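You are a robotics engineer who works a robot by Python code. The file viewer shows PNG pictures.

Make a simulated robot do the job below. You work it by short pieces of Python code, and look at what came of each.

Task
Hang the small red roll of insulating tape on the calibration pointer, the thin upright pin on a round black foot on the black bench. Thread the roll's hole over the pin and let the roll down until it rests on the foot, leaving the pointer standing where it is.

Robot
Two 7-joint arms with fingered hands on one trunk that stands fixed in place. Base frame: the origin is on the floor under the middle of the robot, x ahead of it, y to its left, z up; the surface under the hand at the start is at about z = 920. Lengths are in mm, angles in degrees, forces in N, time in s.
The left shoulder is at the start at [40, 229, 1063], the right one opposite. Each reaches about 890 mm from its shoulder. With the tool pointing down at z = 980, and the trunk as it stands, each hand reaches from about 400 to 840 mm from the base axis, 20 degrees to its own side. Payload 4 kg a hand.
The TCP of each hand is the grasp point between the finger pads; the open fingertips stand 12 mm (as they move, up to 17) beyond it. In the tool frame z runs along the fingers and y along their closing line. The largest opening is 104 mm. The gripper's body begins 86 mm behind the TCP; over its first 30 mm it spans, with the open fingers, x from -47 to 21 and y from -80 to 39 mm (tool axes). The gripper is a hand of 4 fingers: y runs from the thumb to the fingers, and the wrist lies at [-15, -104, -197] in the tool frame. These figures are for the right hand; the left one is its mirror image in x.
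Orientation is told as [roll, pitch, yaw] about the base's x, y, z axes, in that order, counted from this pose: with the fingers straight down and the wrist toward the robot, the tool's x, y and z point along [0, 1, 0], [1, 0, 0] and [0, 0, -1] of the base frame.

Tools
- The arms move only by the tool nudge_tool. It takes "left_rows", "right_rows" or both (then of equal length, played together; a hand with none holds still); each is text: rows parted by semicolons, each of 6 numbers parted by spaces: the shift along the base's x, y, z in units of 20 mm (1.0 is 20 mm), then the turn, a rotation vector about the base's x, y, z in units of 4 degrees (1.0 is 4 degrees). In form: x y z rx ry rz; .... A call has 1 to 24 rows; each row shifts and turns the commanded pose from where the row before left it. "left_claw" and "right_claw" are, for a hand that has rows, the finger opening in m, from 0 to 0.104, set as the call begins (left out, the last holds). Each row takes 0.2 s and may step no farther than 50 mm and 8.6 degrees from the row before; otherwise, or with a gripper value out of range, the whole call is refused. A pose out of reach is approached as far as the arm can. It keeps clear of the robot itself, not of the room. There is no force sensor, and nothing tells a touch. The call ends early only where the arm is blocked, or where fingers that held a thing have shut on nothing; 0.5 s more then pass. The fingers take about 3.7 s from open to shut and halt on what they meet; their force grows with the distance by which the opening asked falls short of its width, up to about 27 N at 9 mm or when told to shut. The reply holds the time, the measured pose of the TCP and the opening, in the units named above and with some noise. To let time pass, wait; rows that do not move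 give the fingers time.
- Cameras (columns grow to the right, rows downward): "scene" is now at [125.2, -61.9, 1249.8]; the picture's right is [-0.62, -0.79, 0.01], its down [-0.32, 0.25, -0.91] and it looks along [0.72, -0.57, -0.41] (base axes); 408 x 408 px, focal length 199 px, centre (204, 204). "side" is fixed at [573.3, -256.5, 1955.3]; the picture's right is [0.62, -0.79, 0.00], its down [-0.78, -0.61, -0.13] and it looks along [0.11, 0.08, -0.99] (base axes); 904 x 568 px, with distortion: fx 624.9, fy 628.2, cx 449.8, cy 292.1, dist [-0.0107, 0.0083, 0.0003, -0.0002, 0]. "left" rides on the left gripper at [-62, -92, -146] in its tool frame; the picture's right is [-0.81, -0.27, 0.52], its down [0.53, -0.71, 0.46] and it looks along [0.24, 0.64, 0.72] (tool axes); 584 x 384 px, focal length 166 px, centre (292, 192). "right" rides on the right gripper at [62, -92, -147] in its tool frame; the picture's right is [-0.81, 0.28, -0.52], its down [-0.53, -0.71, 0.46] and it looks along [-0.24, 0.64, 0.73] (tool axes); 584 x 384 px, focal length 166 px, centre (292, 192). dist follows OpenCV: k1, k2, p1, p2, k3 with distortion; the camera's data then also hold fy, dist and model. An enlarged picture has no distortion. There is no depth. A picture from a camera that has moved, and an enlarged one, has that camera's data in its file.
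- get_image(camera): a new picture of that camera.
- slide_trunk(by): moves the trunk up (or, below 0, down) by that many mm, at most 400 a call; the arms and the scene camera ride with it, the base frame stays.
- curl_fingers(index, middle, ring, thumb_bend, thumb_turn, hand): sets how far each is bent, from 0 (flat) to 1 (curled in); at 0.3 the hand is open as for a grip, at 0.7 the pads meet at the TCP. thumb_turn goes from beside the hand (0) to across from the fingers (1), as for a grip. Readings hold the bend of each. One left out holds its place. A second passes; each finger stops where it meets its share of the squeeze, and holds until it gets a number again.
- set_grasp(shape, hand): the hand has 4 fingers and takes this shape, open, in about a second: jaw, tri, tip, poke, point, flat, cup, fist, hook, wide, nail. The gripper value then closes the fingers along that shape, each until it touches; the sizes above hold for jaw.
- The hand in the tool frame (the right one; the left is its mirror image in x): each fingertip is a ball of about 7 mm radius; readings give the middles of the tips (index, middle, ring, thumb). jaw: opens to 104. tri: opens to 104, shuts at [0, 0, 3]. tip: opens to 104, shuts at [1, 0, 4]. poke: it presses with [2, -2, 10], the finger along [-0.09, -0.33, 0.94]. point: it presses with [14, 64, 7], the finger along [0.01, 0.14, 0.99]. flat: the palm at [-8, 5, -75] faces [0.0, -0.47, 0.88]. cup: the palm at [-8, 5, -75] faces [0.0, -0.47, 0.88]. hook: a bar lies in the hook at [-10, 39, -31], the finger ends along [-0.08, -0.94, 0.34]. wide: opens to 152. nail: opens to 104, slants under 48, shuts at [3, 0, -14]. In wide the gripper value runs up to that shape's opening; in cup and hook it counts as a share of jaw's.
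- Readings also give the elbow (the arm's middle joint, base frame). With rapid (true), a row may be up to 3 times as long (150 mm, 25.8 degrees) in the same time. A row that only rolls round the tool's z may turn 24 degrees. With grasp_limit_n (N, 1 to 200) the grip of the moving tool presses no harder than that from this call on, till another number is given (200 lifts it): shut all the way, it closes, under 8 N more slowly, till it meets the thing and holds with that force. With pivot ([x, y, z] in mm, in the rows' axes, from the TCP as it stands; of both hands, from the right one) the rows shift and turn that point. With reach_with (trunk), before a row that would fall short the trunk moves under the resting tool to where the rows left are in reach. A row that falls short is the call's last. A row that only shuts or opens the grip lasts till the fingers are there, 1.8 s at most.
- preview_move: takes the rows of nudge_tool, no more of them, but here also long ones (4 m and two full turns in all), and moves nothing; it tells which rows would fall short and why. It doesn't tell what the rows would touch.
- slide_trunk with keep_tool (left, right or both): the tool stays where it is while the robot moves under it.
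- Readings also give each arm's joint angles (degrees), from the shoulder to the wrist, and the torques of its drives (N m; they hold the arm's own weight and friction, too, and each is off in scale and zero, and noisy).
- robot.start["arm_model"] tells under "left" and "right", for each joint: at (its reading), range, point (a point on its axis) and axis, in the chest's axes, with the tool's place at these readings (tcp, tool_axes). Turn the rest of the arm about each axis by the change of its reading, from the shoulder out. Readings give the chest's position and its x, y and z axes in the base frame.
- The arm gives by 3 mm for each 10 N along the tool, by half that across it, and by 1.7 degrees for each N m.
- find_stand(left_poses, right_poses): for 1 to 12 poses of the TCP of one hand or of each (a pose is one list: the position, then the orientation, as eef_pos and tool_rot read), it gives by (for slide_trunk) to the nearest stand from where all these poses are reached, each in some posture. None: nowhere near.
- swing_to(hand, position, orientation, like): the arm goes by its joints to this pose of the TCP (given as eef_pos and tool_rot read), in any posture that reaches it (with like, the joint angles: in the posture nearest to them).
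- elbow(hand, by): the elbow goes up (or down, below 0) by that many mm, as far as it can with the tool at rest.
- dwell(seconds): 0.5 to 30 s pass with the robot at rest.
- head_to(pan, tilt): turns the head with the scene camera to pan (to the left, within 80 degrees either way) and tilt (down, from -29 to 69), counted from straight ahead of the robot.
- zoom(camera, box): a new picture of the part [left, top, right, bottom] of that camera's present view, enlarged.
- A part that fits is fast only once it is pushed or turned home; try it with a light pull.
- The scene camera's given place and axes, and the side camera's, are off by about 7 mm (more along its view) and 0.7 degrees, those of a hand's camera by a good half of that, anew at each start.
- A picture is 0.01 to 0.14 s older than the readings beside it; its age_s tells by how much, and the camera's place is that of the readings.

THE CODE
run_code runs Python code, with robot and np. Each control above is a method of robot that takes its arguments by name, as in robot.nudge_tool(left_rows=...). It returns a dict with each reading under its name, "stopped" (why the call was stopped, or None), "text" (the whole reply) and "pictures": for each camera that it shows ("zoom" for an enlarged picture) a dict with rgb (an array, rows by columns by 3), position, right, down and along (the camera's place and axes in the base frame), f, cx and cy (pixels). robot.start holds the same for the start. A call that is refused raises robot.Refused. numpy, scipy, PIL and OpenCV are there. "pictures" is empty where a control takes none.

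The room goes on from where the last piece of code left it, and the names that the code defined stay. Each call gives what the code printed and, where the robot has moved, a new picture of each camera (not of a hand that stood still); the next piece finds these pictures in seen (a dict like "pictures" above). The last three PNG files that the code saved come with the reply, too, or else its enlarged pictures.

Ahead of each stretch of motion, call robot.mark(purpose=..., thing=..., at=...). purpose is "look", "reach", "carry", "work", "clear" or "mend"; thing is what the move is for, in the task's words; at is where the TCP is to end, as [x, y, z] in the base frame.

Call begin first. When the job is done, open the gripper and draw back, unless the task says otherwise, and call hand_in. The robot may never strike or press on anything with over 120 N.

Request:
begin()

```text
The code runs in /workdir/runs/start0.
t: 0.0
left_eef_pos: [453.8, -3.5, 1246.9]
left_tool_rot: [0.1, 0.1, 0.0]
left_finger_gap: 103.6
left_shape: jaw
left_bend: [0.3, 0.3, 0.3, 0.3, 0.97]
left_fingertips: [[-6.2, 58.5, 2.7], [11.2, 59.7, 4.2], [28.1, 60.5, -0.7], [0.1, -58.5, 2.1]]
left_joint angles: [124.0, 11.3, -62.4, 84.6, 83.1, -116.4, 70.8]
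left_joint torques: [10.39, 1.74, 7.5, -2.94, -0.39, 0.27, -0.06]
left_elbow: [316.9, 268.4, 1268.8]
right_eef_pos: [322.6, -317.2, 1324.0]
right_tool_rot: [-0.1, 0.0, -0.1]
right_finger_gap: 103.9
right_shape: jaw
right_bend: [0.3, 0.3, 0.3, 0.3, 0.97]
right_fingertips: [[5.8, 58.0, 3.1], [-11.3, 59.3, 3.2], [-28.1, 59.6, -0.3], [-0.2, -59.5, 1.7]]
right_joint angles: [16.3, 135.9, 35.8, 93.1, -47.8, 92.7, -152.8]
right_joint torques: [1.89, 9.39, 3.57, -5.4, -0.32, -0.62, 0.12]
right_elbow: [-8.0, -457.0, 1322.2]
trunk travel left (down, up): [-268.0, 239.0]
chest position: [14.2, 0.3, 1063.2]
chest axes: [[0.9999, -0.0002, -0.0133], [0.0002, 1.0, 0.0], [0.0133, 0.0, 0.9999]]
head pan, tilt: [-38.1, 23.4]
at 0 s; pictures: scene, right, left, side
```

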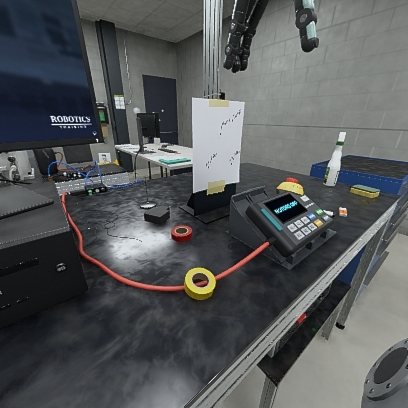

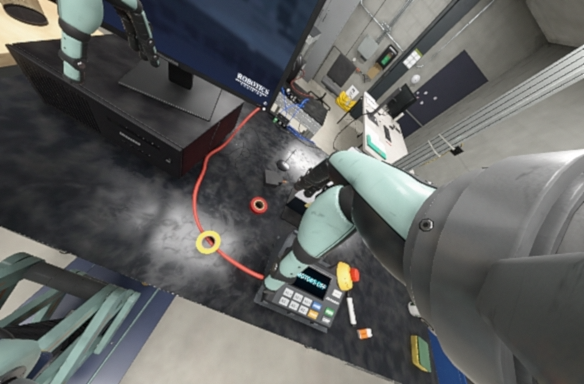

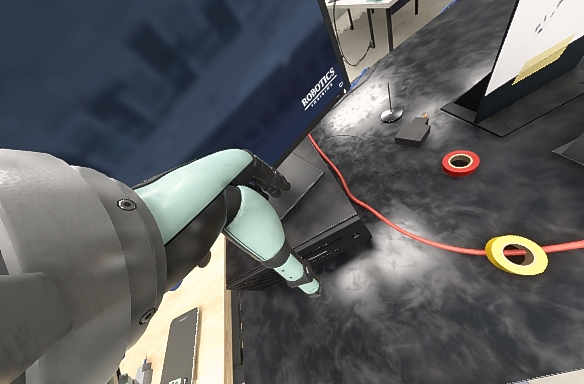

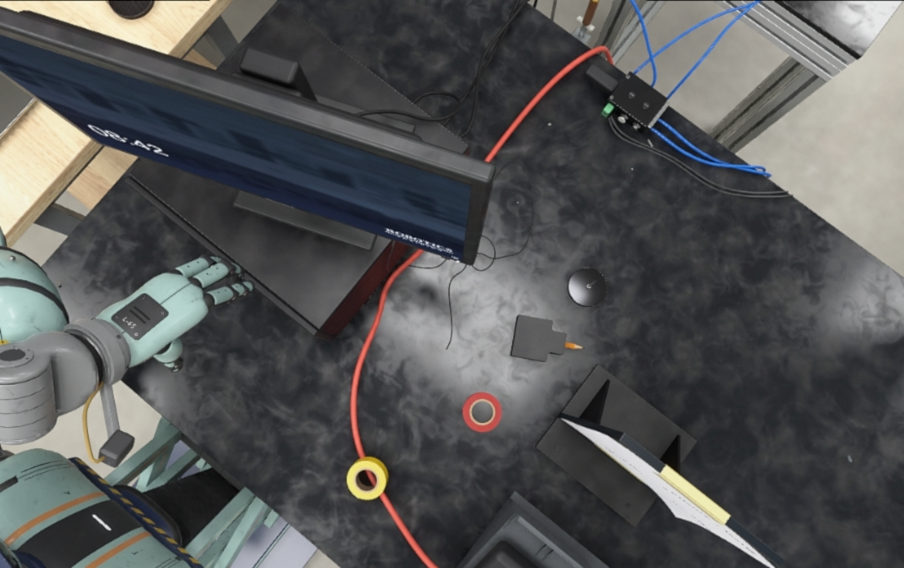

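```python
from PIL import Image
import json
print(robot.start.keys())
for k,v in robot.start['pictures'].items():
    print(k,{a:b for a,b in v.items() if a!='rgb'})
print(robot.start['arm_model'])
z1=robot.zoom(camera='side',box=[440,240,640,440])
print(z1['text'])
print({a:b for a,b in z1['pictures']['zoom'].items() if a!='rgb'}, z1['pictures']['zoom']['rgb'].shape)
z2=robot.zoom(camera='scene',box=[125,170,205,250])
z3=robot.zoom(camera='left',box=[370,70,490,190])
```

```text
dict_keys(['stopped', 'text', 't', 'left_eef_pos', 'left_tool_rot', 'left_finger_gap', 'left_shape', 'left_bend', 'left_fingertips', 'left_joint angles', 'left_joint torques', 'left_elbow', 'right_eef_pos', 'right_tool_rot', 'right_finger_gap', 'right_shape', 'right_bend', 'right_fingertips', 'right_joint angles', 'right_joint torques', 'right_elbow', 'trunk travel left (down, up)', 'chest position', 'chest axes', 'head pan, tilt', 'pictures', 'arm_model'])
scene {'position': array([ 125.2,  -61.9, 1249.8]), 'right': array([-0.6178, -0.7863,  0.0082]), 'down': array([-0.3245,  0.2455, -0.9135]), 'along': array([ 0.7162, -0.567 , -0.4068]), 'f': 199.4, 'cx': 204.0, 'cy': 204.0, 'age_s': 0.103}
right {'position': array([ 232.1, -254.1, 1471.1]), 'right': array([ 0.2745, -0.8104,  0.5175]), 'down': array([-0.7138, -0.5324, -0.455 ]), 'along': array([ 0.6442, -0.2445, -0.7246]), 'f': 165.6, 'cx': 292.0, 'cy': 192.0, 'age_s': 0.089}
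left {'position': array([ 361.1,  -65.5, 1393.7]), 'right': array([-0.273 , -0.8108, -0.5178]), 'down': array([-0.7137,  0.5315, -0.4561]), 'along': array([ 0.645 ,  0.2452, -0.7238]), 'f': 165.6, 'cx': 292.0, 'cy': 192.0, 'age_s': 0.094}
side {'position': array([ 573.3, -256.5, 1955.3]), 'right': array([ 0.6169, -0.7871,  0.    ]), 'down': array([-0.78  , -0.6113, -0.1337]), 'along': array([ 0.1052,  0.0825, -0.991 ]), 'f': 624.9, 'cx': 449.8, 'cy': 292.1, 'fy': 628.2, 'dist': array([-0.0107,  0.0083,  0.0003, -0.0002,  0.    ]), 'model': 'radial', 'age_s': 0.105}
{'left': {'at': [123.96, 11.31, -62.39, 84.6, 83.11, -116.35, 70.77], 'range': [[-66.0, 170.0], [-23.0, 147.0], [-147.0, 147.0], [2.0, 144.0], [-164.0, 164.0], [-115.0, 115.0], [-172.0, 172.0]], 'point': [[25.9, 157.9, 0.7], [25.9, 228.9, 0.7], [109.2, 249.2, 58.4], [299.8, 270.1, 207.8], [320.1, 193.0, 276.8], [310.4, 11.4, 390.6], [344.7, 11.5, 347.6]], 'axis': [[0.0, -1.0, 0.0], [-0.5697, 0.0, 0.8219], [-0.8059, -0.1961, -0.5586], [0.5795, -0.4544, -0.6765], [0.0448, 0.8466, -0.5303], [-0.7384, -0.3295, -0.5885], [-0.6229, -0.0014, 0.7823]], 'slides': [False, False, False, False, False, False, False], 'tcp': [420.1, -3.3, 196.2], 'tool_axes': [[-0.001, 1.0, 0.001], [0.9996, 0.0009, 0.0266], [0.0266, 0.001, -0.9996]]}, 'right': {'at': [16.27, 135.91, 35.84, 93.06, -47.77, 92.72, -152.79], 'range': [[-66.0, 170.0], [-23.0, 147.0], [-147.0, 147.0], [2.0, 144.0], [-164.0, 164.0], [-115.0, 115.0], [-172.0, 172.0]], 'point': [[25.9, -157.9, 0.7], [25.9, -228.9, 0.7], [4.1, -300.8, 71.7], [-26.7, -455.8, 256.4], [35.2, -430.1, 337.8], [178.1, -332.0, 464.2], [212.4, -332.1, 421.2]], 'axis': [[0.0, -1.0, 0.0], [-0.9562, 0.0, -0.2929], [-0.2104, -0.6958, 0.6868], [-0.7251, 0.5822, 0.3678], [0.666, 0.4572, 0.5894], [-0.3578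, 0.8891, -0.2854], [0.6222, -0.0009, -0.7828]], 'slides': [False, False, False, False, False, False, False], 'tcp': [287.6, -317.2, 269.7], 'tool_axes': [[0.0003, 1.0, -0.001], [0.9997, -0.0003, 0.0258], [0.0258, -0.001, -0.9997]]}}
2.86 times; it has an f, cx and cy of its own
{'position': array([ 573.3, -256.5, 1955.3]), 'right': array([ 0.6169, -0.7871,  0.    ]), 'down': array([-0.78  , -0.6113, -0.1337]), 'along': array([ 0.1052,  0.0825, -0.991 ]), 'f': 1789.8, 'cx': 193.2, 'cy': 148.6, 'age_s': 0.105} (571, 904, 3)
at 0 s; pictures: 002_zoom.png, 003_zoom.png, 004_zoom.png
```

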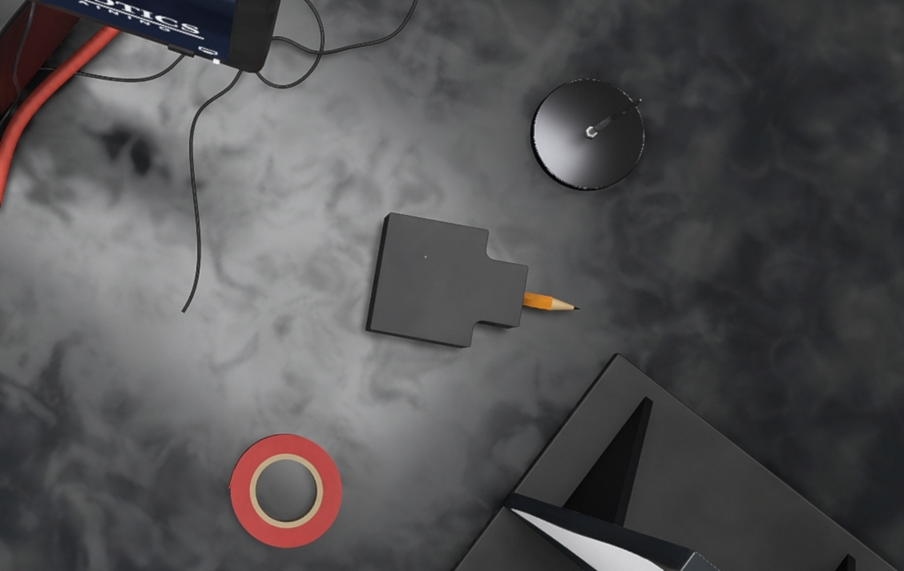

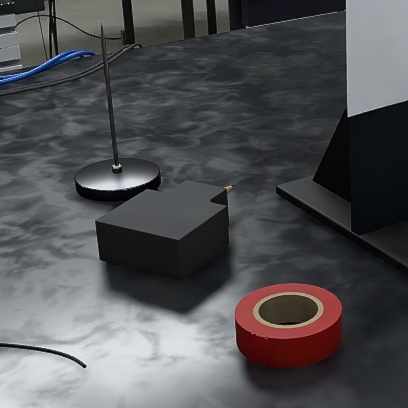

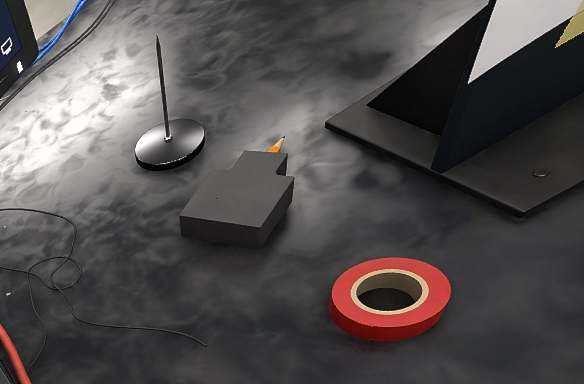

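```python
def meta(p): return {a:b for a,b in p.items() if a!='rgb'}
def ray(p,u,v):
    d=np.array(p['along'])+np.array(p['right'])*(u-p['cx'])/p['f']+np.array(p['down'])*(v-p['cy'])/p.get('fy',p['f'])
    return np.array(p['position'],float),d/np.linalg.norm(d)
def onz(p,u,v,z):
    o,d=ray(p,u,v); return o+d*(z-o[2])/d[2]
def tri(rs):
    A=np.zeros((3,3));b=np.zeros(3)
    for o,d in rs:
        M=np.eye(3)-np.outer(d,d);A+=M;b+=M@o
    x=np.linalg.solve(A,b)
    return x,[float(np.linalg.norm(np.cross(x-o,d))) for o,d in rs]
def proj(p,X):
    d=np.array(X,float)-p['position']
    zz=d@p['along']
    return np.stack([p['cx']+p['f']*(d@p['right'])/zz,p['cy']+p.get('fy',p['f'])*(d@p['down'])/zz],-1)
np.set_printoptions(precision=2,suppress=True)
S=z1['pictures']['zoom'];C=z2['pictures']['zoom'];L=z3['pictures']['zoom']
print('roll top',tri([ray(S,286.5,490.5),ray(C,288,310),ray(L,390,290)]))
print('pin base',tri([ray(S,591,132),ray(C,116.5,168),ray(L,168,138)]))
print('pin tip',tri([ray(S,642,99),ray(C,102,23),ray(L,157.5,35)]))
z4=robot.zoom(camera='right',box=[230,140,320,220])
z5=robot.zoom(camera='side',box=[440,370,535,460])
z6=robot.zoom(camera='side',box=[545,240,640,330])
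```

```text
roll top (array([ 561.14, -329.79,  936.85]), [2.209138041389478, 5.5816525724261385, 4.185086418475646])
pin base (array([ 832.2 , -343.88,  928.05]), [2.6698024784768286, 6.565333711183308, 4.2612752835557375])
pin tip (array([ 832.89, -344.91, 1044.48]), [1.9210736877276178, 5.6197336072663795, 3.9282489289454023])
at 0 s; pictures: 005_zoom.png, 006_zoom.png, 007_zoom.png
```

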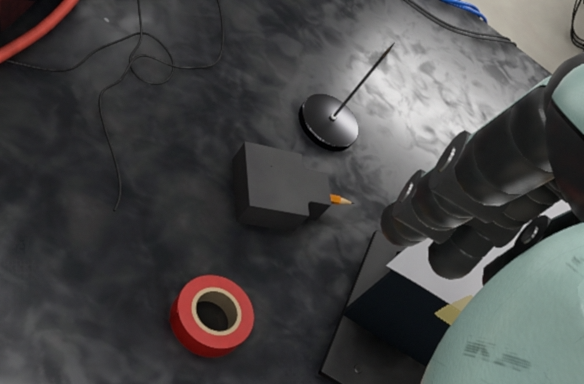

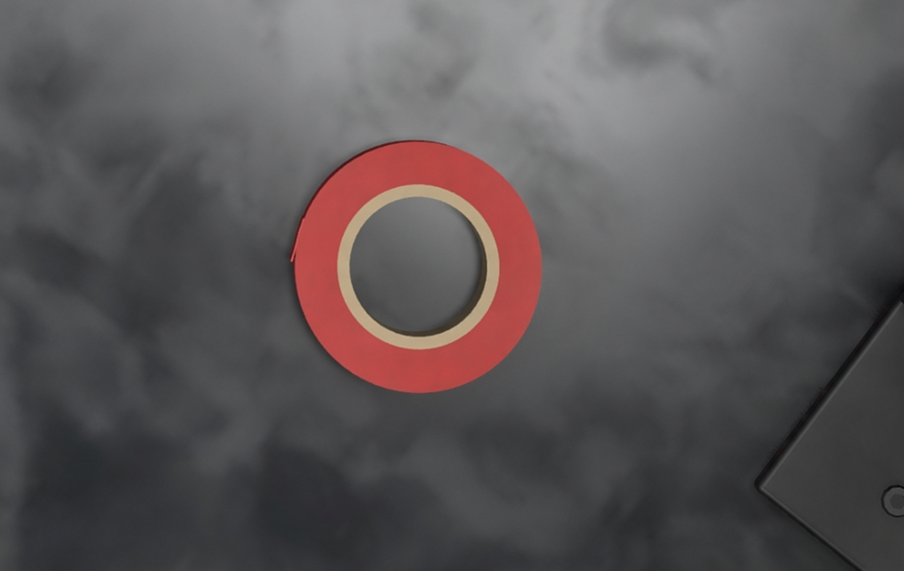

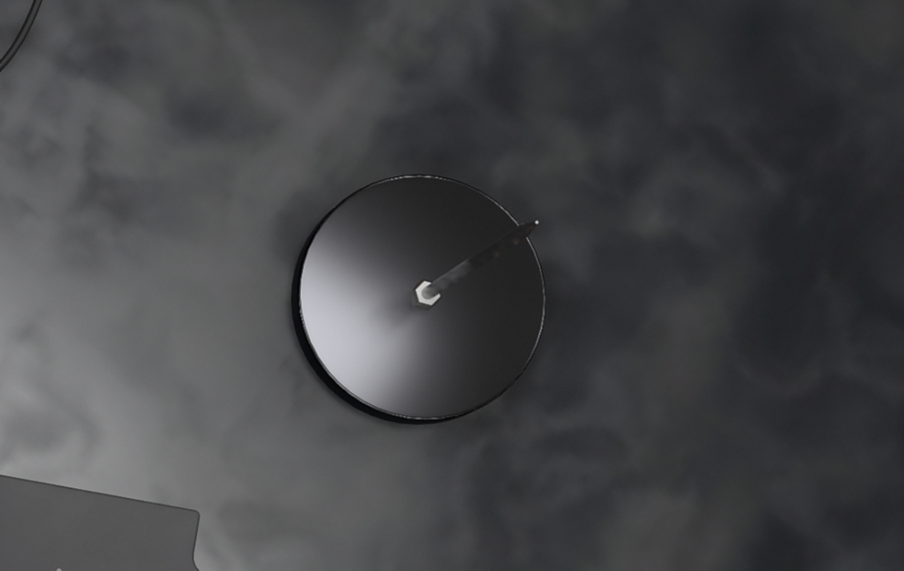

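```python
Rz=z4['pictures']['zoom'];S5=z5['pictures']['zoom'];S6=z6['pictures']['zoom']
print('roll top',tri([ray(S5,418,267),ray(C,288,310),ray(L,390,290),ray(Rz,215.5,312)]))
print('pin base',tri([ray(S6,428,293),ray(C,116.5,166),ray(L,168,137),ray(Rz,333,118)]))
print('pin tip',tri([ray(S6,537,222),ray(C,102,23),ray(L,157.5,35),ray(Rz,393,43)]))
print('roll dia',np.linalg.norm(onz(S5,295,267,938)-onz(S5,542,267,938)),'hole',np.linalg.norm(onz(S5,350,267,938)-onz(S5,487,267,938)))
print('foot dia',np.linalg.norm(onz(S6,300,297,928)-onz(S6,545,297,928)))
P=robot.start['pictures']
print('monitor lower right',tri([ray(P['side'],468,263),ray(P['scene'],103,143),ray(P['left'],349,89),ray(P['right'],268,110)]))
print('sign top left',tri([ray(P['side'],562,418),ray(P['scene'],192,97)]))
print('sign bottom left',tri([ray(P['side'],562,418),ray(P['scene'],193,193),ray(P['left'],486,94)]))
for n,uv in dict(a=(598,365),b=(696,441),c=(636,525),d=(538,446)).items(): print(n,onz(P['side'],*uv,925))
for n,uv in dict(a=(517,316),b=(511,356),c=(582,347),d=(552,321)).items(): print('box',n,onz(P['side'],*uv,945))
print('yellow',onz(P['side'],367,478,945))
for a in (25,30,35):
  for yaw in (-30,-45,-60):
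    r=robot.find_stand(right_poses=[[561,-330,945,a,0,yaw],[830,-344,1085,a,0,yaw],[830,-344,950,a,0,yaw]])
    print(a,yaw,r['text'])
z7=robot.zoom(camera='scene',box=[60,60,340,340])
z8=robot.zoom(camera='side',box=[40,220,280,480])
z9=robot.zoom(camera='scene',box=[200,0,340,100])
```

```text
roll top (array([ 561.37, -330.24,  936.92]), [1.5837180247744254, 5.876383992937479, 4.080765327979139, 1.4422970073407015])
pin base (array([ 832.37, -344.66,  929.24]), [1.9829622313090303, 7.077076049262473, 3.824205241864606, 1.6346978543330555])
pin tip (array([ 832.06, -344.51, 1044.96]), [1.987167342497988, 5.551937956111963, 3.8493915062971054, 0.23422563805854618])
roll dia 62.157120944410124 hole 34.47581202179827
foot dia 63.93732266676623
monitor lower right (array([ 699.03, -187.42, 1185.62]), [1.2630724632515966, 3.0958457918328994, 2.210037733301044, 4.749691836755013])
sign top left (array([ 605.44, -384.74, 1290.8 ]), [11.894115534241351, 11.894115534241276])
sign bottom left (array([ 628.44, -421.87, 1016.75]), [1.8243084457174927, 7.0106429506338, 5.385602080024468])
a [ 738.09 -435.74  925.  ]
b [ 737.88 -631.77  925.  ]
c [ 573.14 -631.43  925.  ]
d [ 574.49 -435.99  925.  ]
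box a [ 717.19 -282.26  945.  ]
box b [ 660.07 -313.59  945.  ]
box c [ 742.11 -394.98  945.  ]
box d [ 745.75 -331.83  945.  ]
yellow [ 370.02 -250.72  945.  ]
25 -30 by: None
25 -45 by: None
25 -60 by: None
30 -30 by: None
30 -45 by: None
30 -60 by: None
35 -30 by: None
35 -45 by: None
35 -60 by: None
at 0 s; pictures: scene, side, 017_zoom.png, 018_zoom.png, 019_zoom.png
```

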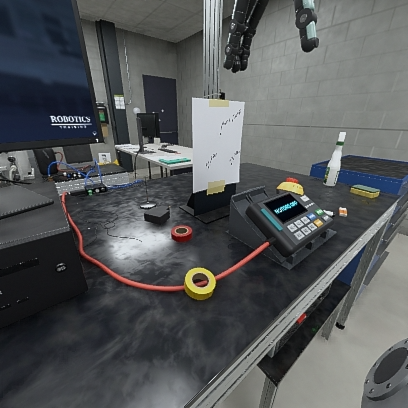

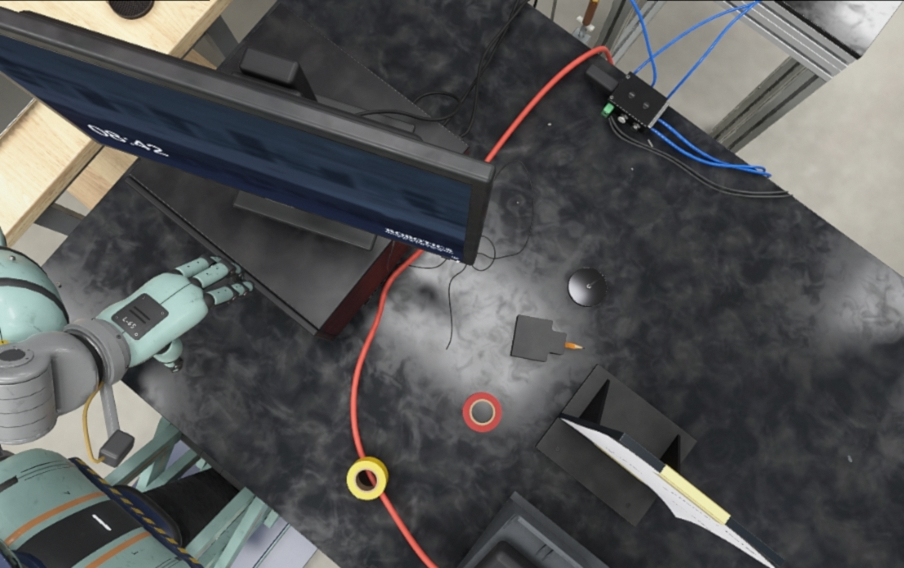

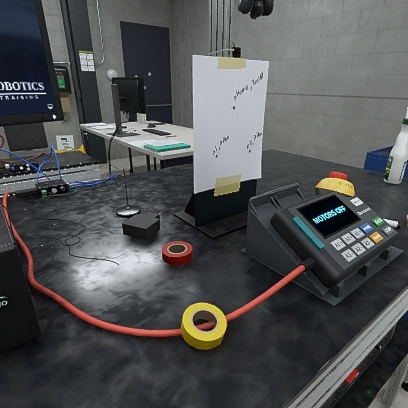

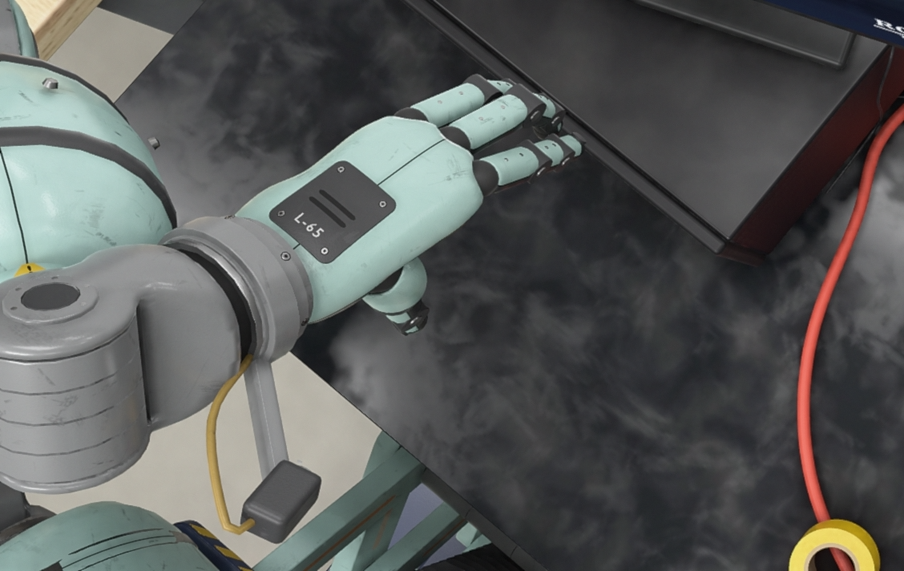

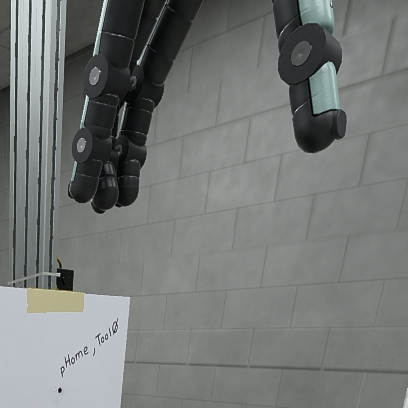

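```python
from scipy.spatial.transform import Rotation as Rot
from scipy.optimize import least_squares
AM=robot.start['arm_model']['right']
R0=np.array([[0,1,0],[1,0,0],[0,0,-1.]]).T
def Rtool(rpy): return Rot.from_euler('xyz',rpy,degrees=True).as_matrix()@R0
def rpy_of(R): return Rot.from_matrix(R@R0.T).as_euler('xyz',degrees=True)
def fk(q,cp=None,ca=None,M=AM):
    cp=np.array(robot.start['chest position'] if cp is None else cp);ca=np.array(robot.start['chest axes'] if ca is None else ca).T
    R=np.eye(3);t=np.zeros(3);pts=[]
    for i in range(7):
        p=np.array(M['point'][i]);a=np.array(M['axis'][i]);a=a/np.linalg.norm(a)
        pts.append(cp+ca@(R@p+t))
        Ri=Rot.from_rotvec(a*np.radians(q[i]-M['at'][i])).as_matrix()
        t=t+R@(p-Ri@p);R=R@Ri
    return cp+ca@(R@np.array(M['tcp'])+t),ca@R@np.array(M['tool_axes']).T,np.array(pts)
q0=np.array(robot.start['right_joint angles'])
print(fk(q0))
for e in (2,10,20,30,40,50):
    q=q0.copy();q[3]=e;p=fk(q)[2];print(e,np.linalg.norm(p[5]-p[1]))
for a in (25,30,35,40,45):
  for yaw in (-30,-45,-60,-75):
    o=[]
    for pos in ([561,-330,935],[830,-344,1075],[830,-344,945]):
        r=robot.find_stand(right_poses=[pos+[a,0,yaw]]);o.append(r['text'])
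    w=np.array([830,-344,945])+Rtool([a,0,yaw])@[-15,-104,-197]
    print(a,yaw,o,w,np.linalg.norm(w-[40,-229,1063]).round())
```

```text
(array([ 305.32, -317.14, 1328.89]), array([[ 0.  ,  1.  ,  0.01],
       [ 1.  , -0.  , -0.  ],
       [-0.  ,  0.01, -1.  ]]), array([[  40.08, -157.61, 1063.56],
       [  40.06, -228.61, 1063.56],
       [  19.16, -300.51, 1134.82],
       [  -9.29, -455.55, 1319.86],
       [  53.73, -429.86, 1400.4 ],
       [ 198.38, -331.79, 1524.81],
       [ 232.11, -331.93, 1481.37]]))
2 660.9774208879306
10 662.8062651436635
20 660.5604823240492
30 653.2971840457175
40 641.0719950062502
50 623.9785608602941
25 -30 ['by: 0.0', 'by: None', 'by: None'] [ 691.51 -375.87 1117.2 ] 670.0
25 -45 ['by: 0.0', 'by: None', 'by: None'] [ 687.98 -338.94 1117.2 ] 659.0
25 -60 ['by: 0.0', 'by: None', 'by: None'] [ 694.13 -302.36 1117.2 ] 660.0
25 -75 ['by: 0.0', 'by: None', 'by: None'] [ 709.53 -268.61 1117.2 ] 673.0
30 -30 ['by: 0.0', 'by: None', 'by: None'] [ 684.19 -388.55 1108.11] 665.0
30 -45 ['by: 0.0', 'by: None', 'by: None'] [ 677.63 -349.3  1108.11] 650.0
30 -60 ['by: 0.0', 'by: None', 'by: None'] [ 681.45 -309.68 1108.11] 648.0
30 -75 ['by: 0.0', 'by: None', 'by: None'] [ 695.39 -272.4  1108.11] 658.0
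35 -30 ['by: 0.0', 'by: None', 'by: None'] [ 677.29 -400.5  1097.77] 661.0
35 -45 ['by: 0.0', 'by: None', 'by: None'] [ 667.87 -359.05 1097.77] 642.0
35 -60 ['by: 0.0', 'by: None', 'by: None'] [ 669.5  -316.57 1097.77] 637.0
35 -75 ['by: 0.0', 'by: None', 'by: None'] [ 682.07 -275.97 1097.77] 645.0
40 -30 ['by: 0.0', 'by: None', 'by: None'] [ 670.87 -411.62 1086.27] 657.0
40 -45 ['by: 0.0', 'by: None', 'by: None'] [ 658.8  -368.13 1086.27] 635.0
40 -60 ['by: 0.0', 'by: 100.0', 'by: 0.0'] [ 658.38 -322.99 1086.27] 626.0
40 -75 ['by: 0.0', 'by: None', 'by: None'] [ 669.67 -279.29 1086.27] 632.0
45 -30 ['by: 0.0', 'by: None', 'by: None'] [ 664.98 -421.82 1073.69] 654.0
45 -45 ['by: 0.0', 'by: 100.0', 'by: 0.0'] [ 650.46 -376.46 1073.69] 628.0
45 -60 ['by: 0.0', 'by: 100.0', 'by: 0.0'] [ 648.18 -328.89 1073.69] 616.0
45 -75 ['by: 0.0', 'by: 100.0', 'by: 0.0'] [ 658.28 -282.34 1073.69] 621.0
at 0 s; pictures: scene, side
```

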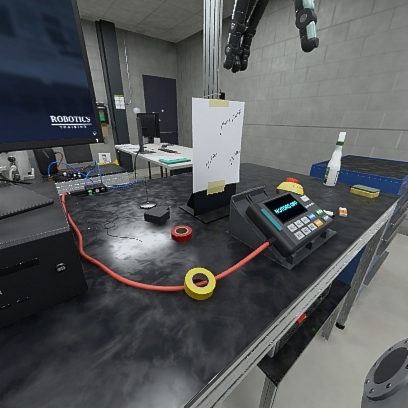

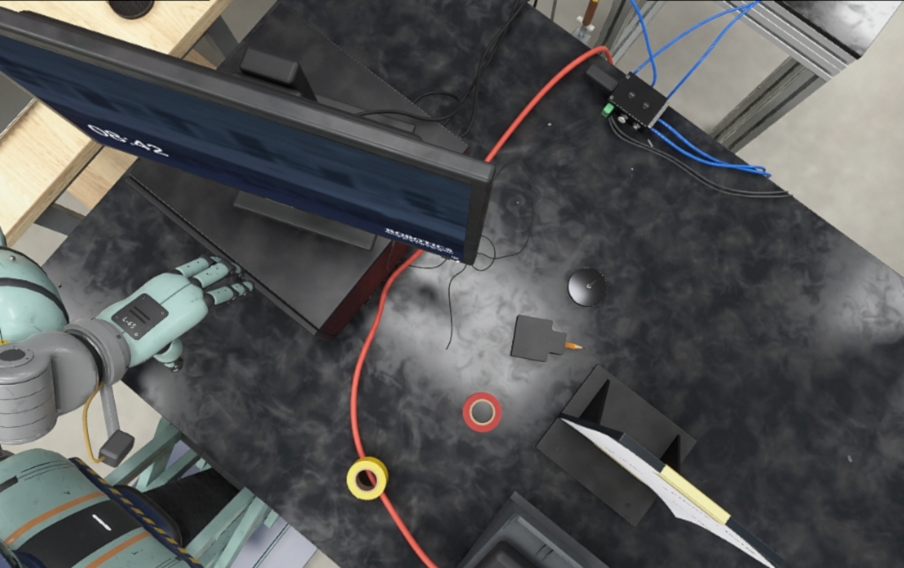

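```python
def rows_from(poses,start):
    out=[];p,R=np.array(start[0],float),start[1]
    for pp,RR in poses:
        d=(np.array(pp,float)-p)/20;rv=Rot.from_matrix(RR@R.T).as_rotvec(degrees=True)/4
        out.append(' '.join('%.4f'%x for x in np.r_[d,rv]));p,R=np.array(pp,float),RR
    return '; '.join(out)
st=(np.array(robot.start['right_eef_pos']),Rtool(robot.start['right_tool_rot']))
for a,yaw in ((25,-50),(30,-53),(35,-57),(40,-60),(45,-60)):
    R=Rtool([a,0,yaw])
    r=robot.preview_move(right_rows=rows_from([([561,-330,1020],R),([561,-330,935],R),([600,-330,1070],R),([832,-344,1075],R),([832,-344,945],R)],st))
    print(a,yaw,r['text'],'\n')
print(r.keys())
```

```text
25 -50 right hand would fall short: row 4, 5 (row 4: joint 1, 2 at its end (1 is at the shoulder); short by 68.0 mm and 0.0 degrees; another posture of the arm reaches the last pose; with reach_with the robot looks for a place from which the rows are in reach)
right fingertips at the last pose, as now bent (base frame): [[873.0, -384.0, 945.0], [862.0, -395.0, 937.0], [849.0, -406.0, 934.0], [793.0, -298.0, 944.0]] 

30 -53 right hand would fall short: row 4, 5 (row 4: joint 1, 2 at its end (1 is at the shoulder); short by 55.0 mm and 0.0 degrees; another posture of the arm reaches the last pose; with reach_with the robot looks for a place from which the rows are in reach)
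right fingertips at the last pose, as now bent (base frame): [[871.0, -386.0, 946.0], [860.0, -396.0, 936.0], [847.0, -406.0, 931.0], [796.0, -296.0, 944.0]] 

35 -57 right hand would fall short: row 4, 5 (row 4: joint 1, 2 at its end (1 is at the shoulder); short by 43.0 mm and 0.0 degrees; another posture of the arm reaches the last pose; with reach_with the robot looks for a place from which the rows are in reach)
right fingertips at the last pose, as now bent (base frame): [[868.0, -389.0, 946.0], [857.0, -397.0, 936.0], [844.0, -406.0, 929.0], [799.0, -294.0, 944.0]] 

40 -60 right hand would fall short: row 4, 5 (row 4: joint 1, 2 at its end (1 is at the shoulder); short by 32.0 mm and 0.0 degrees; another posture of the arm reaches the last pose; with reach_with the robot looks for a place from which the rows are in reach)
right fingertips at the last pose, as now bent (base frame): [[865.0, -391.0, 947.0], [855.0, -398.0, 935.0], [842.0, -406.0, 927.0], [802.0, -292.0, 944.0]] 

45 -60 right hand would fall short: row 4, 5 (row 4: joint 1, 2 at its end (1 is at the shoulder); short by 19.0 mm and 0.0 degrees; another posture of the arm reaches the last pose; with reach_with the robot looks for a place from which the rows are in reach)
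right fingertips at the last pose, as now bent (base frame): [[865.0, -391.0, 948.0], [856.0, -398.0, 935.0], [843.0, -405.0, 926.0], [802.0, -292.0, 944.0]] 

dict_keys(['stopped', 'text', 'right hand would fall short', 'right fingertips at the last pose, as now bent (base frame)', 'pictures'])
at 0 s; pictures: scene, side
```

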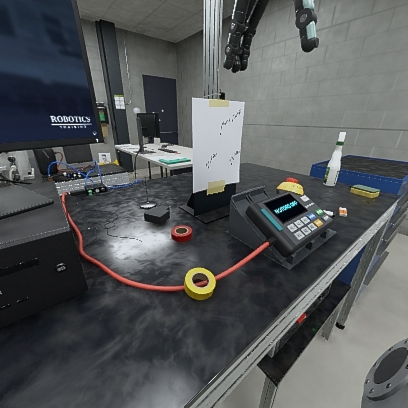

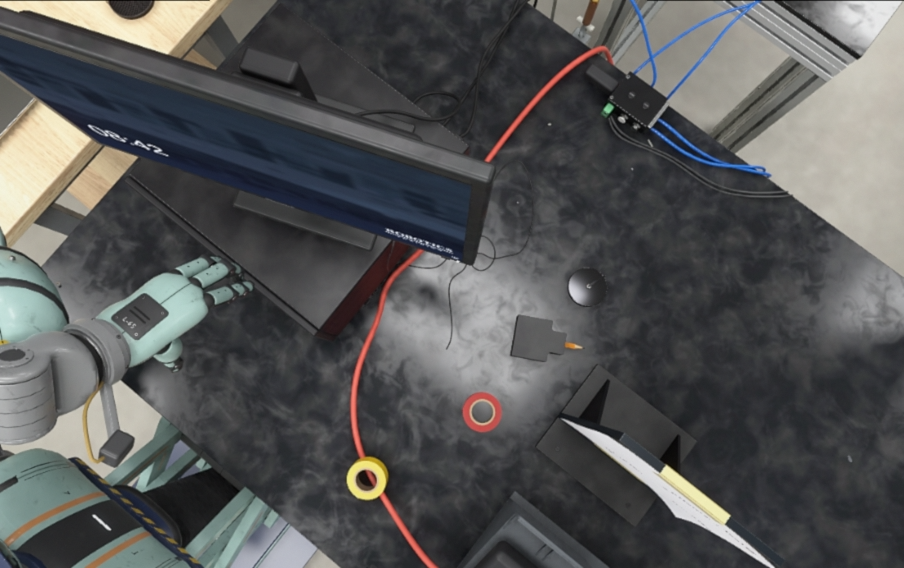

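```python
th=0.0258
CA=np.array([[np.cos(th),0,-np.sin(th)],[0,1,0],[np.sin(th),0,np.cos(th)]])
def CP(dz=0): return CA[2]*(1063.0+dz)
print(fk(q0,CP(),CA)[0])
lo,hi=np.array(AM['range']).T
def ik(pos,R,qi,dz=0,w=0.02,m=3):
    qi=np.clip(qi,lo+m+1e-3,hi-m-1e-3)
    def f(q):
        p,Rr,_=fk(q,CP(dz),CA)
        return np.r_[p-pos,5*Rot.from_matrix(Rr@R.T).as_rotvec(degrees=True),w*(q-qi)]
    s=least_squares(f,qi,bounds=(lo+m,hi-m),max_nfev=60)
    return s.x,np.linalg.norm(s.fun[:6])
rng=np.random.default_rng(0)
R=Rtool([33,0,-55])
for pos,dz in (([832,-344,1072],100),([561,-330,935],100)):
    sols=[]
    for i in range(40):
        q,e=ik(np.array(pos),R,rng.uniform(lo,hi),dz)
        if e<1: sols.append(np.r_[q,fk(q,CP(dz),CA)[2][3]])
    sols=np.array(sorted(sols,key=lambda s:s[2]))
    print(pos);print(sols.round())
```

```text
[ 321.91 -317.38 1324.68]
[832, -344, 1072]
[[ 115.   23. -144.   47.  104.  -38.   93.  361. -348. 1274.]
 [ 111.   27. -128.   47.  -91.   44.  -86.  360. -366. 1253.]
 [ 110.   28. -126.   47.  -93.   45.  -86.  360. -368. 1250.]
 [ 106.   30. -113.   47.   78.  -50.   93.  361. -377. 1232.]
 [ 102.   31. -104.   47. -109.   53.  -88.  362. -381. 1217.]
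 [  99.   32.  -95.   47.   65.  -56.   91.  363. -383. 1203.]
 [  98.   32.  -93.   47. -116.   57.  -90.  363. -383. 1201.]
 [  95.   32.  -85.   47.   58.  -59.   89.  364. -383. 1188.]
 [  94.   31.  -84.   47.   57.  -59.   88.  365. -383. 1186.]
 [  85.   29.  -59.   47. -139.   66.  -98.  370. -372. 1149.]
 [  83.   27.  -51.   47.   35.  -68.   79.  373. -365. 1137.]
 [  80.   25.  -41.   47. -153.   70. -105.  376. -354. 1124.]
 [  78.   22.  -33.   47.   22.  -72.   72.  378. -344. 1115.]
 [  77.   21.  -30.   47. -161.   72. -109.  380. -340. 1112.]
 [  77.   21.  -30.   47. -161.   72. -109.  380. -340. 1112.]
 [  77.   20.  -27.   47.   17.  -72.   70.  380. -336. 1110.]
 [  75.   17.  -17.   47.    9.  -73.   65.  384. -319. 1101.]
 [  74.   11.   -2.   47.   -4.  -74.   59.  389. -292. 1095.]
 [  74.   10.   -0.   47.   -5.  -74.   58.  390. -288. 1094.]
 [  74.   10.   -0.   47.   -5.  -74.   58.  390. -288. 1094.]
 [  74.    8.    3.   47.   -8.  -73.   56.  391. -281. 1094.]
 [  76.   -1.   26.   47.  153.   70. -134.  397. -239. 1104.]
 [  84.   -9.   54.   47.  130.   63. -145.  399. -197. 1138.]
 [ 101.  -13.  102.   47.  -89.  -44.   27.  393. -180. 1220.]]
[561, -330, 935]
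[[ 124.   62. -144.  124. -145.   61.  -30.  218. -524. 1240.]
 [ 119.   65. -138.  124. -145.   63.  -34.  213. -531. 1223.]
 [ 118.   65. -136.  124. -145.   63.  -35.  212. -532. 1219.]
 [ 109.   68. -125.  124.   34.  -66.  141.  205. -539. 1193.]
 [ 109.   68. -124.  124. -146.   66.  -40.  205. -540. 1193.]
 [ 108.   68. -124.  124.   34.  -66.  140.  205. -540. 1192.]
 [ 107.   69. -122.  124. -146.   66.  -40.  204. -541. 1189.]
 [  94.   71. -107.  124. -146.   70.  -45.  197. -545. 1161.]
 [  93.   71. -105.  124.   34.  -70.  135.  197. -545. 1159.]
 [  83.   71.  -95.  124.   33.  -72.  132.  193. -546. 1142.]
 [  76.   71.  -86.  124. -147.   73.  -51.  190. -546. 1129.]
 [  53.   69.  -60.  124. -149.   77.  -58.  182. -541. 1084.]
 [  52.   69.  -59.  124.   31.  -78.  121.  182. -541. 1082.]
 [  47.   67.  -52.  124.   30.  -79.  119.  180. -538. 1069.]
 [  34.   61.  -35.  124.   27.  -83.  111.  175. -523. 1024.]
 [  22.   47.  -16.  124.   21.  -90.   96.  171. -477.  951.]
 [ -41.  144.    7.  124. -152.   45.    2.  264. -429. 1353.]
 [  20.   11.    9.  124.   -0.  -97.   57.  194. -300.  854.]
 [  20.    9.   10.  124.   -1.  -97.   55.  197. -290.  853.]
 [  23.   -4.   18.  124.   -9.  -96.   41.  215. -217.  856.]
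 [ -48.  125.   24.  124. -146.   56.  -22.  231. -504. 1278.]
 [  29.  -17.   28.  124.  -17.  -92.   26.  238. -144.  881.]
 [  31.  -20.   31.  124.  161.   91. -157.  244. -128.  890.]
 [  31.  -20.   31.  124.  161.   91. -157.  243. -128.  890.]
 [  31.  -20.   31.  124.  -19.  -91.   22.  245. -126.  892.]
 [  31.  -20.   31.  124.  -19.  -91.   22.  245. -126.  892.]
 [  31.  -20.   31.  124.  -19.  -91.   22.  245. -126.  892.]
 [  31.  -20.   31.  124.  -19.  -91.   22.  245. -126.  892.]
 [  31.  -20.   31.  124.  -19.  -91.   22.  245. -126.  892.]]
at 0 s; pictures: none, as the robot has not moved
```

```python
za=robot.zoom(camera='side',box=[440,350,780,568])
zb=robot.zoom(camera='side',box=[380,140,600,280])
zc=robot.zoom(camera='scene',box=[165,85,305,225])
A_,B_,C_=[z['pictures']['zoom'] for z in (za,zb,zc)]
```

```text
at 0 s; pictures: 088_zoom.png, 089_zoom.png, 090_zoom.png
```

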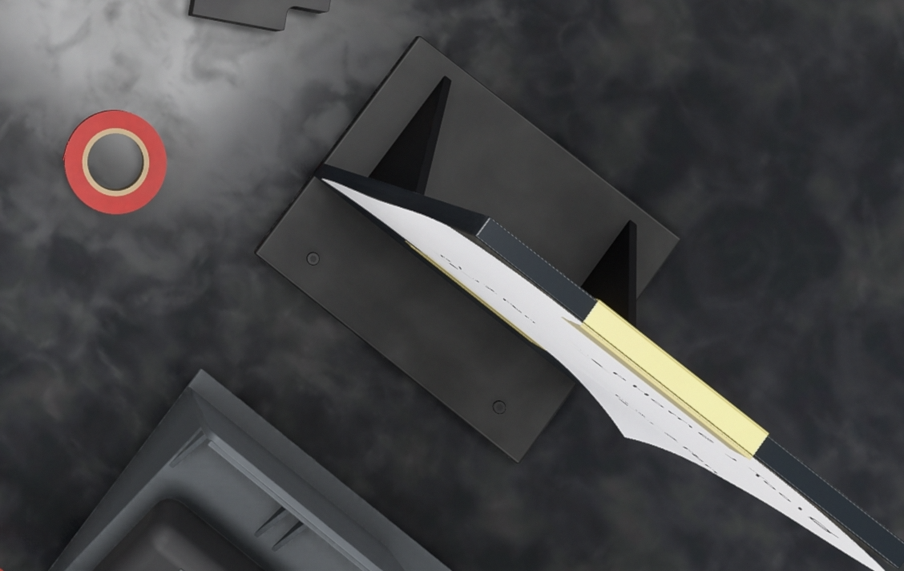

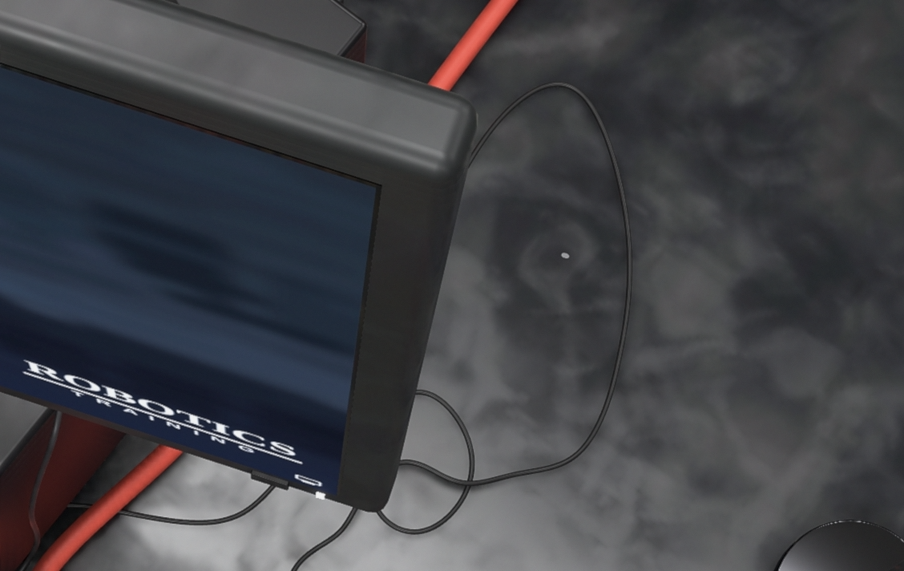

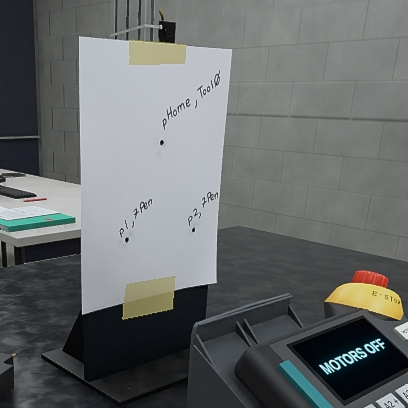

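```python
print('sign top-left',tri([ray(A_,477,236),ray(C_,78,38)]))
print('sign foot-left',tri([ray(A_,316,176),ray(C_,85,380)]))
print('paper low-left',tri([ray(A_,322,179),ray(C_,82,314)]))
print('phone corner',tri([ray(A_,208,433),ray(C_,193,325)]), onz(A_,200,370,920))
def boxd(p,lo_,hi_): return np.linalg.norm(np.maximum(0,np.maximum(np.array(lo_)-p,p-np.array(hi_))),axis=-1)
OB=dict(sign=([620,-640,915],[652,-424,1320]),mon=([695,-192,1180],[740,-100,1550]),phone=([330,-700,915],[530,-455,1070]),
        box=([655,-395,915],[750,-280,950]),pc=([500,-130,915],[900,300,1080]),bench=([270,-1200,880],[1200,400,918]))
def body(q,dz=0):
    p,R,J=fk(q,CP(dz),CA)
    B=[('upper',J[1]+(J[3]-J[1])*s,65) for s in np.linspace(.3,1,6)]+[('fore',J[3]+(J[5]-J[3])*s,55) for s in np.linspace(0,1,10)]
    for n,t,r in (('flange',[-15,-70,-154],42),('back',[-13,-25,-115],38),('knuck',[-13,20,-90],36),('ring',[-33,55,-55],14),('mid',[-12,62,-35],12),('cam',[64,-98,-155],30),('thumb',[5,-55,-60],18)):
        B.append((n,p+R@t,r))
    return B
def clear(q,dz=0):
    B=body(q,dz)
    return {k:min((int(boxd(c,*b)-r),n) for n,c,r in B) for k,b in OB.items()}
Rg=Rtool([30,-2,-58])
pre=np.array([561,-330,938])-Rg[:,2]*95
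qp,e=ik(pre,Rg,np.array([60,65,-60,124,-149,77,-58.]));print(pre,qp,e,fk(qp,CP(),CA)[2][3])
for s in np.linspace(0,1,9):
    q=q0+(qp-q0)*s;p,R,J=fk(q,CP(),CA);print(p.round(),rpy_of(R).round(),J[3].round(),clear(q))
q=qp
for pos in ([561,-330,938],[565,-325,990],[620,-310,1020],[680,-310,1050],[730,-325,1075],[780,-340,1080],[828,-347,1080],[828,-347,1010],[828,-347,947]):
    q,e=ik(np.array(pos),Rg,q);print(pos,q.round(),round(e,1),clear(q))
```

```text
sign top-left (array([ 635.22, -428.56, 1294.48]), [7.766721713914477, 7.766721713914558])
sign foot-left (array([ 634.28, -429.31,  927.23]), [6.559420447007224, 6.559420447007175])
paper low-left (array([ 628.86, -419.64, 1016.07]), [4.158527265478677, 4.158527265478748])
phone corner (array([ 482.89, -447.22, 1042.92]), [4.04046521706323, 4.040465217063315]) [ 494.14 -450.17  920.  ]
[ 519.2  -352.74 1020.22] [  76.52   70.78  -50.37  127.83 -125.72  100.95  -69.42] 0.00503900307332776 [ 189.42 -546.55 1048.2 ]
[ 322. -317. 1325.] [-0. -0. -0.] [   7. -456. 1320.] {'sign': (245, 'mid'), 'mon': (328, 'mid'), 'phone': (272, 'upper'), 'box': (479, 'mid'), 'pc': (350, 'mid'), 'bench': (254, 'upper')}
[ 326. -398. 1286.] [  6.   0. -16.] [  -8. -493. 1277.] {'sign': (226, 'mid'), 'mon': (382, 'mid'), 'phone': (238, 'mid'), 'box': (448, 'mid'), 'pc': (389, 'mid'), 'bench': (249, 'upper')}
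[ 334. -458. 1233.] [ 11.   3. -30.] [ -11. -525. 1230.] {'sign': (227, 'mid'), 'mon': (431, 'knuck'), 'phone': (180, 'mid'), 'box': (418, 'mid'), 'pc': (414, 'thumb'), 'bench': (241, 'upper')}
[ 351. -494. 1174.] [ 15.   6. -40.] [  -2. -549. 1182.] {'sign': (220, 'mid'), 'mon': (423, 'cam'), 'phone': (116, 'mid'), 'box': (385, 'mid'), 'pc': (403, 'thumb'), 'bench': (229, 'upper')}
[ 378. -505. 1118.] [ 17.   8. -48.] [  20. -565. 1137.] {'sign': (202, 'mid'), 'mon': (401, 'cam'), 'phone': (56, 'mid'), 'box': (345, 'mid'), 'pc': (379, 'cam'), 'bench': (208, 'mid')}
[ 412. -493. 1070.] [ 18.   8. -54.] [  53. -573. 1099.] {'sign': (175, 'mid'), 'mon': (364, 'cam'), 'phone': (7, 'mid'), 'box': (297, 'mid'), 'pc': (333, 'cam'), 'bench': (159, 'mid')}
[ 450. -462. 1037.] [ 21.   7. -57.] [  94. -572. 1070.] {'sign': (141, 'mid'), 'mon': (317, 'cam'), 'phone': (-14, 'ring'), 'box': (243, 'mid'), 'pc': (278, 'cam'), 'bench': (127, 'mid')}
[ 488. -414. 1020.] [ 24.   3. -58.] [ 141. -563. 1053.] {'sign': (108, 'mid'), 'mon': (268, 'cam'), 'phone': (-14, 'ring'), 'box': (188, 'mid'), 'pc': (217, 'cam'), 'bench': (113, 'mid')}
[ 519. -353. 1020.] [ 30.  -2. -58.] [ 189. -547. 1048.] {'sign': (80, 'mid'), 'mon': (233, 'cam'), 'phone': (12, 'ring'), 'box': (149, 'mid'), 'pc': (157, 'cam'), 'bench': (88, 'upper')}
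[561, -330, 938] [  68.   66.  -57.  124. -138.   94.  -65.] 0.0 {'sign': (45, 'mid'), 'mon': (200, 'cam'), 'phone': (-13, 'fore'), 'box': (74, 'mid'), 'pc': (96, 'cam'), 'bench': (34, 'mid')}
[565, -325, 990] [  75.   63.  -55.  122. -133.  100.  -68.] 0.0 {'sign': (44, 'mid'), 'mon': (183, 'cam'), 'phone': (-15, 'fore'), 'box': (92, 'mid'), 'pc': (109, 'cam'), 'bench': (53, 'upper')}
[620, -310, 1020] [  81.   53.  -56.  109. -135.  100.  -73.] 0.0 {'sign': (29, 'ring'), 'mon': (124, 'cam'), 'phone': (-39, 'fore'), 'box': (87, 'mid'), 'pc': (115, 'cam'), 'bench': (56, 'upper')}
[680, -310, 1050] [  86.   45.  -58.   93. -137.   97.  -81.] 0.0 {'sign': (25, 'ring'), 'mon': (68, 'cam'), 'phone': (-49, 'upper'), 'box': (114, 'mid'), 'pc': (129, 'thumb'), 'bench': (75, 'upper')}
[730, -325, 1075] [  91.   39.  -59.   77. -138.   92.  -88.] 0.0 {'sign': (31, 'knuck'), 'mon': (38, 'cam'), 'phone': (-35, 'upper'), 'box': (139, 'mid'), 'pc': (149, 'thumb'), 'bench': (91, 'upper')}
[780, -340, 1080] [  94.   32.  -60.   59. -139.   84.  -96.] 0.0 {'sign': (52, 'back'), 'mon': (41, 'cam'), 'phone': (4, 'upper'), 'box': (149, 'mid'), 'pc': (165, 'thumb'), 'bench': (103, 'upper')}
[828, -347, 1080] [  99.   21.  -61.   32. -140.   72. -106.] 0.0 {'sign': (53, 'fore'), 'mon': (49, 'cam'), 'phone': (75, 'upper'), 'box': (161, 'ring'), 'pc': (155, 'fore'), 'bench': (118, 'upper')}
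[828, -347, 1010] [  91.   26.  -61.   43. -141.   71.  -99.] 0.0 {'sign': (47, 'fore'), 'mon': (50, 'cam'), 'phone': (34, 'upper'), 'box': (97, 'thumb'), 'pc': (138, 'cam'), 'bench': (90, 'upper')}
[828, -347, 947] [  84.   28.  -62.   47. -143.   67.  -94.] 0.0 {'sign': (44, 'fore'), 'mon': (76, 'cam'), 'phone': (22, 'upper'), 'box': (37, 'thumb'), 'pc': (113, 'cam'), 'bench': (43, 'mid')}
at 0 s; pictures: none, as the robot has not moved
```

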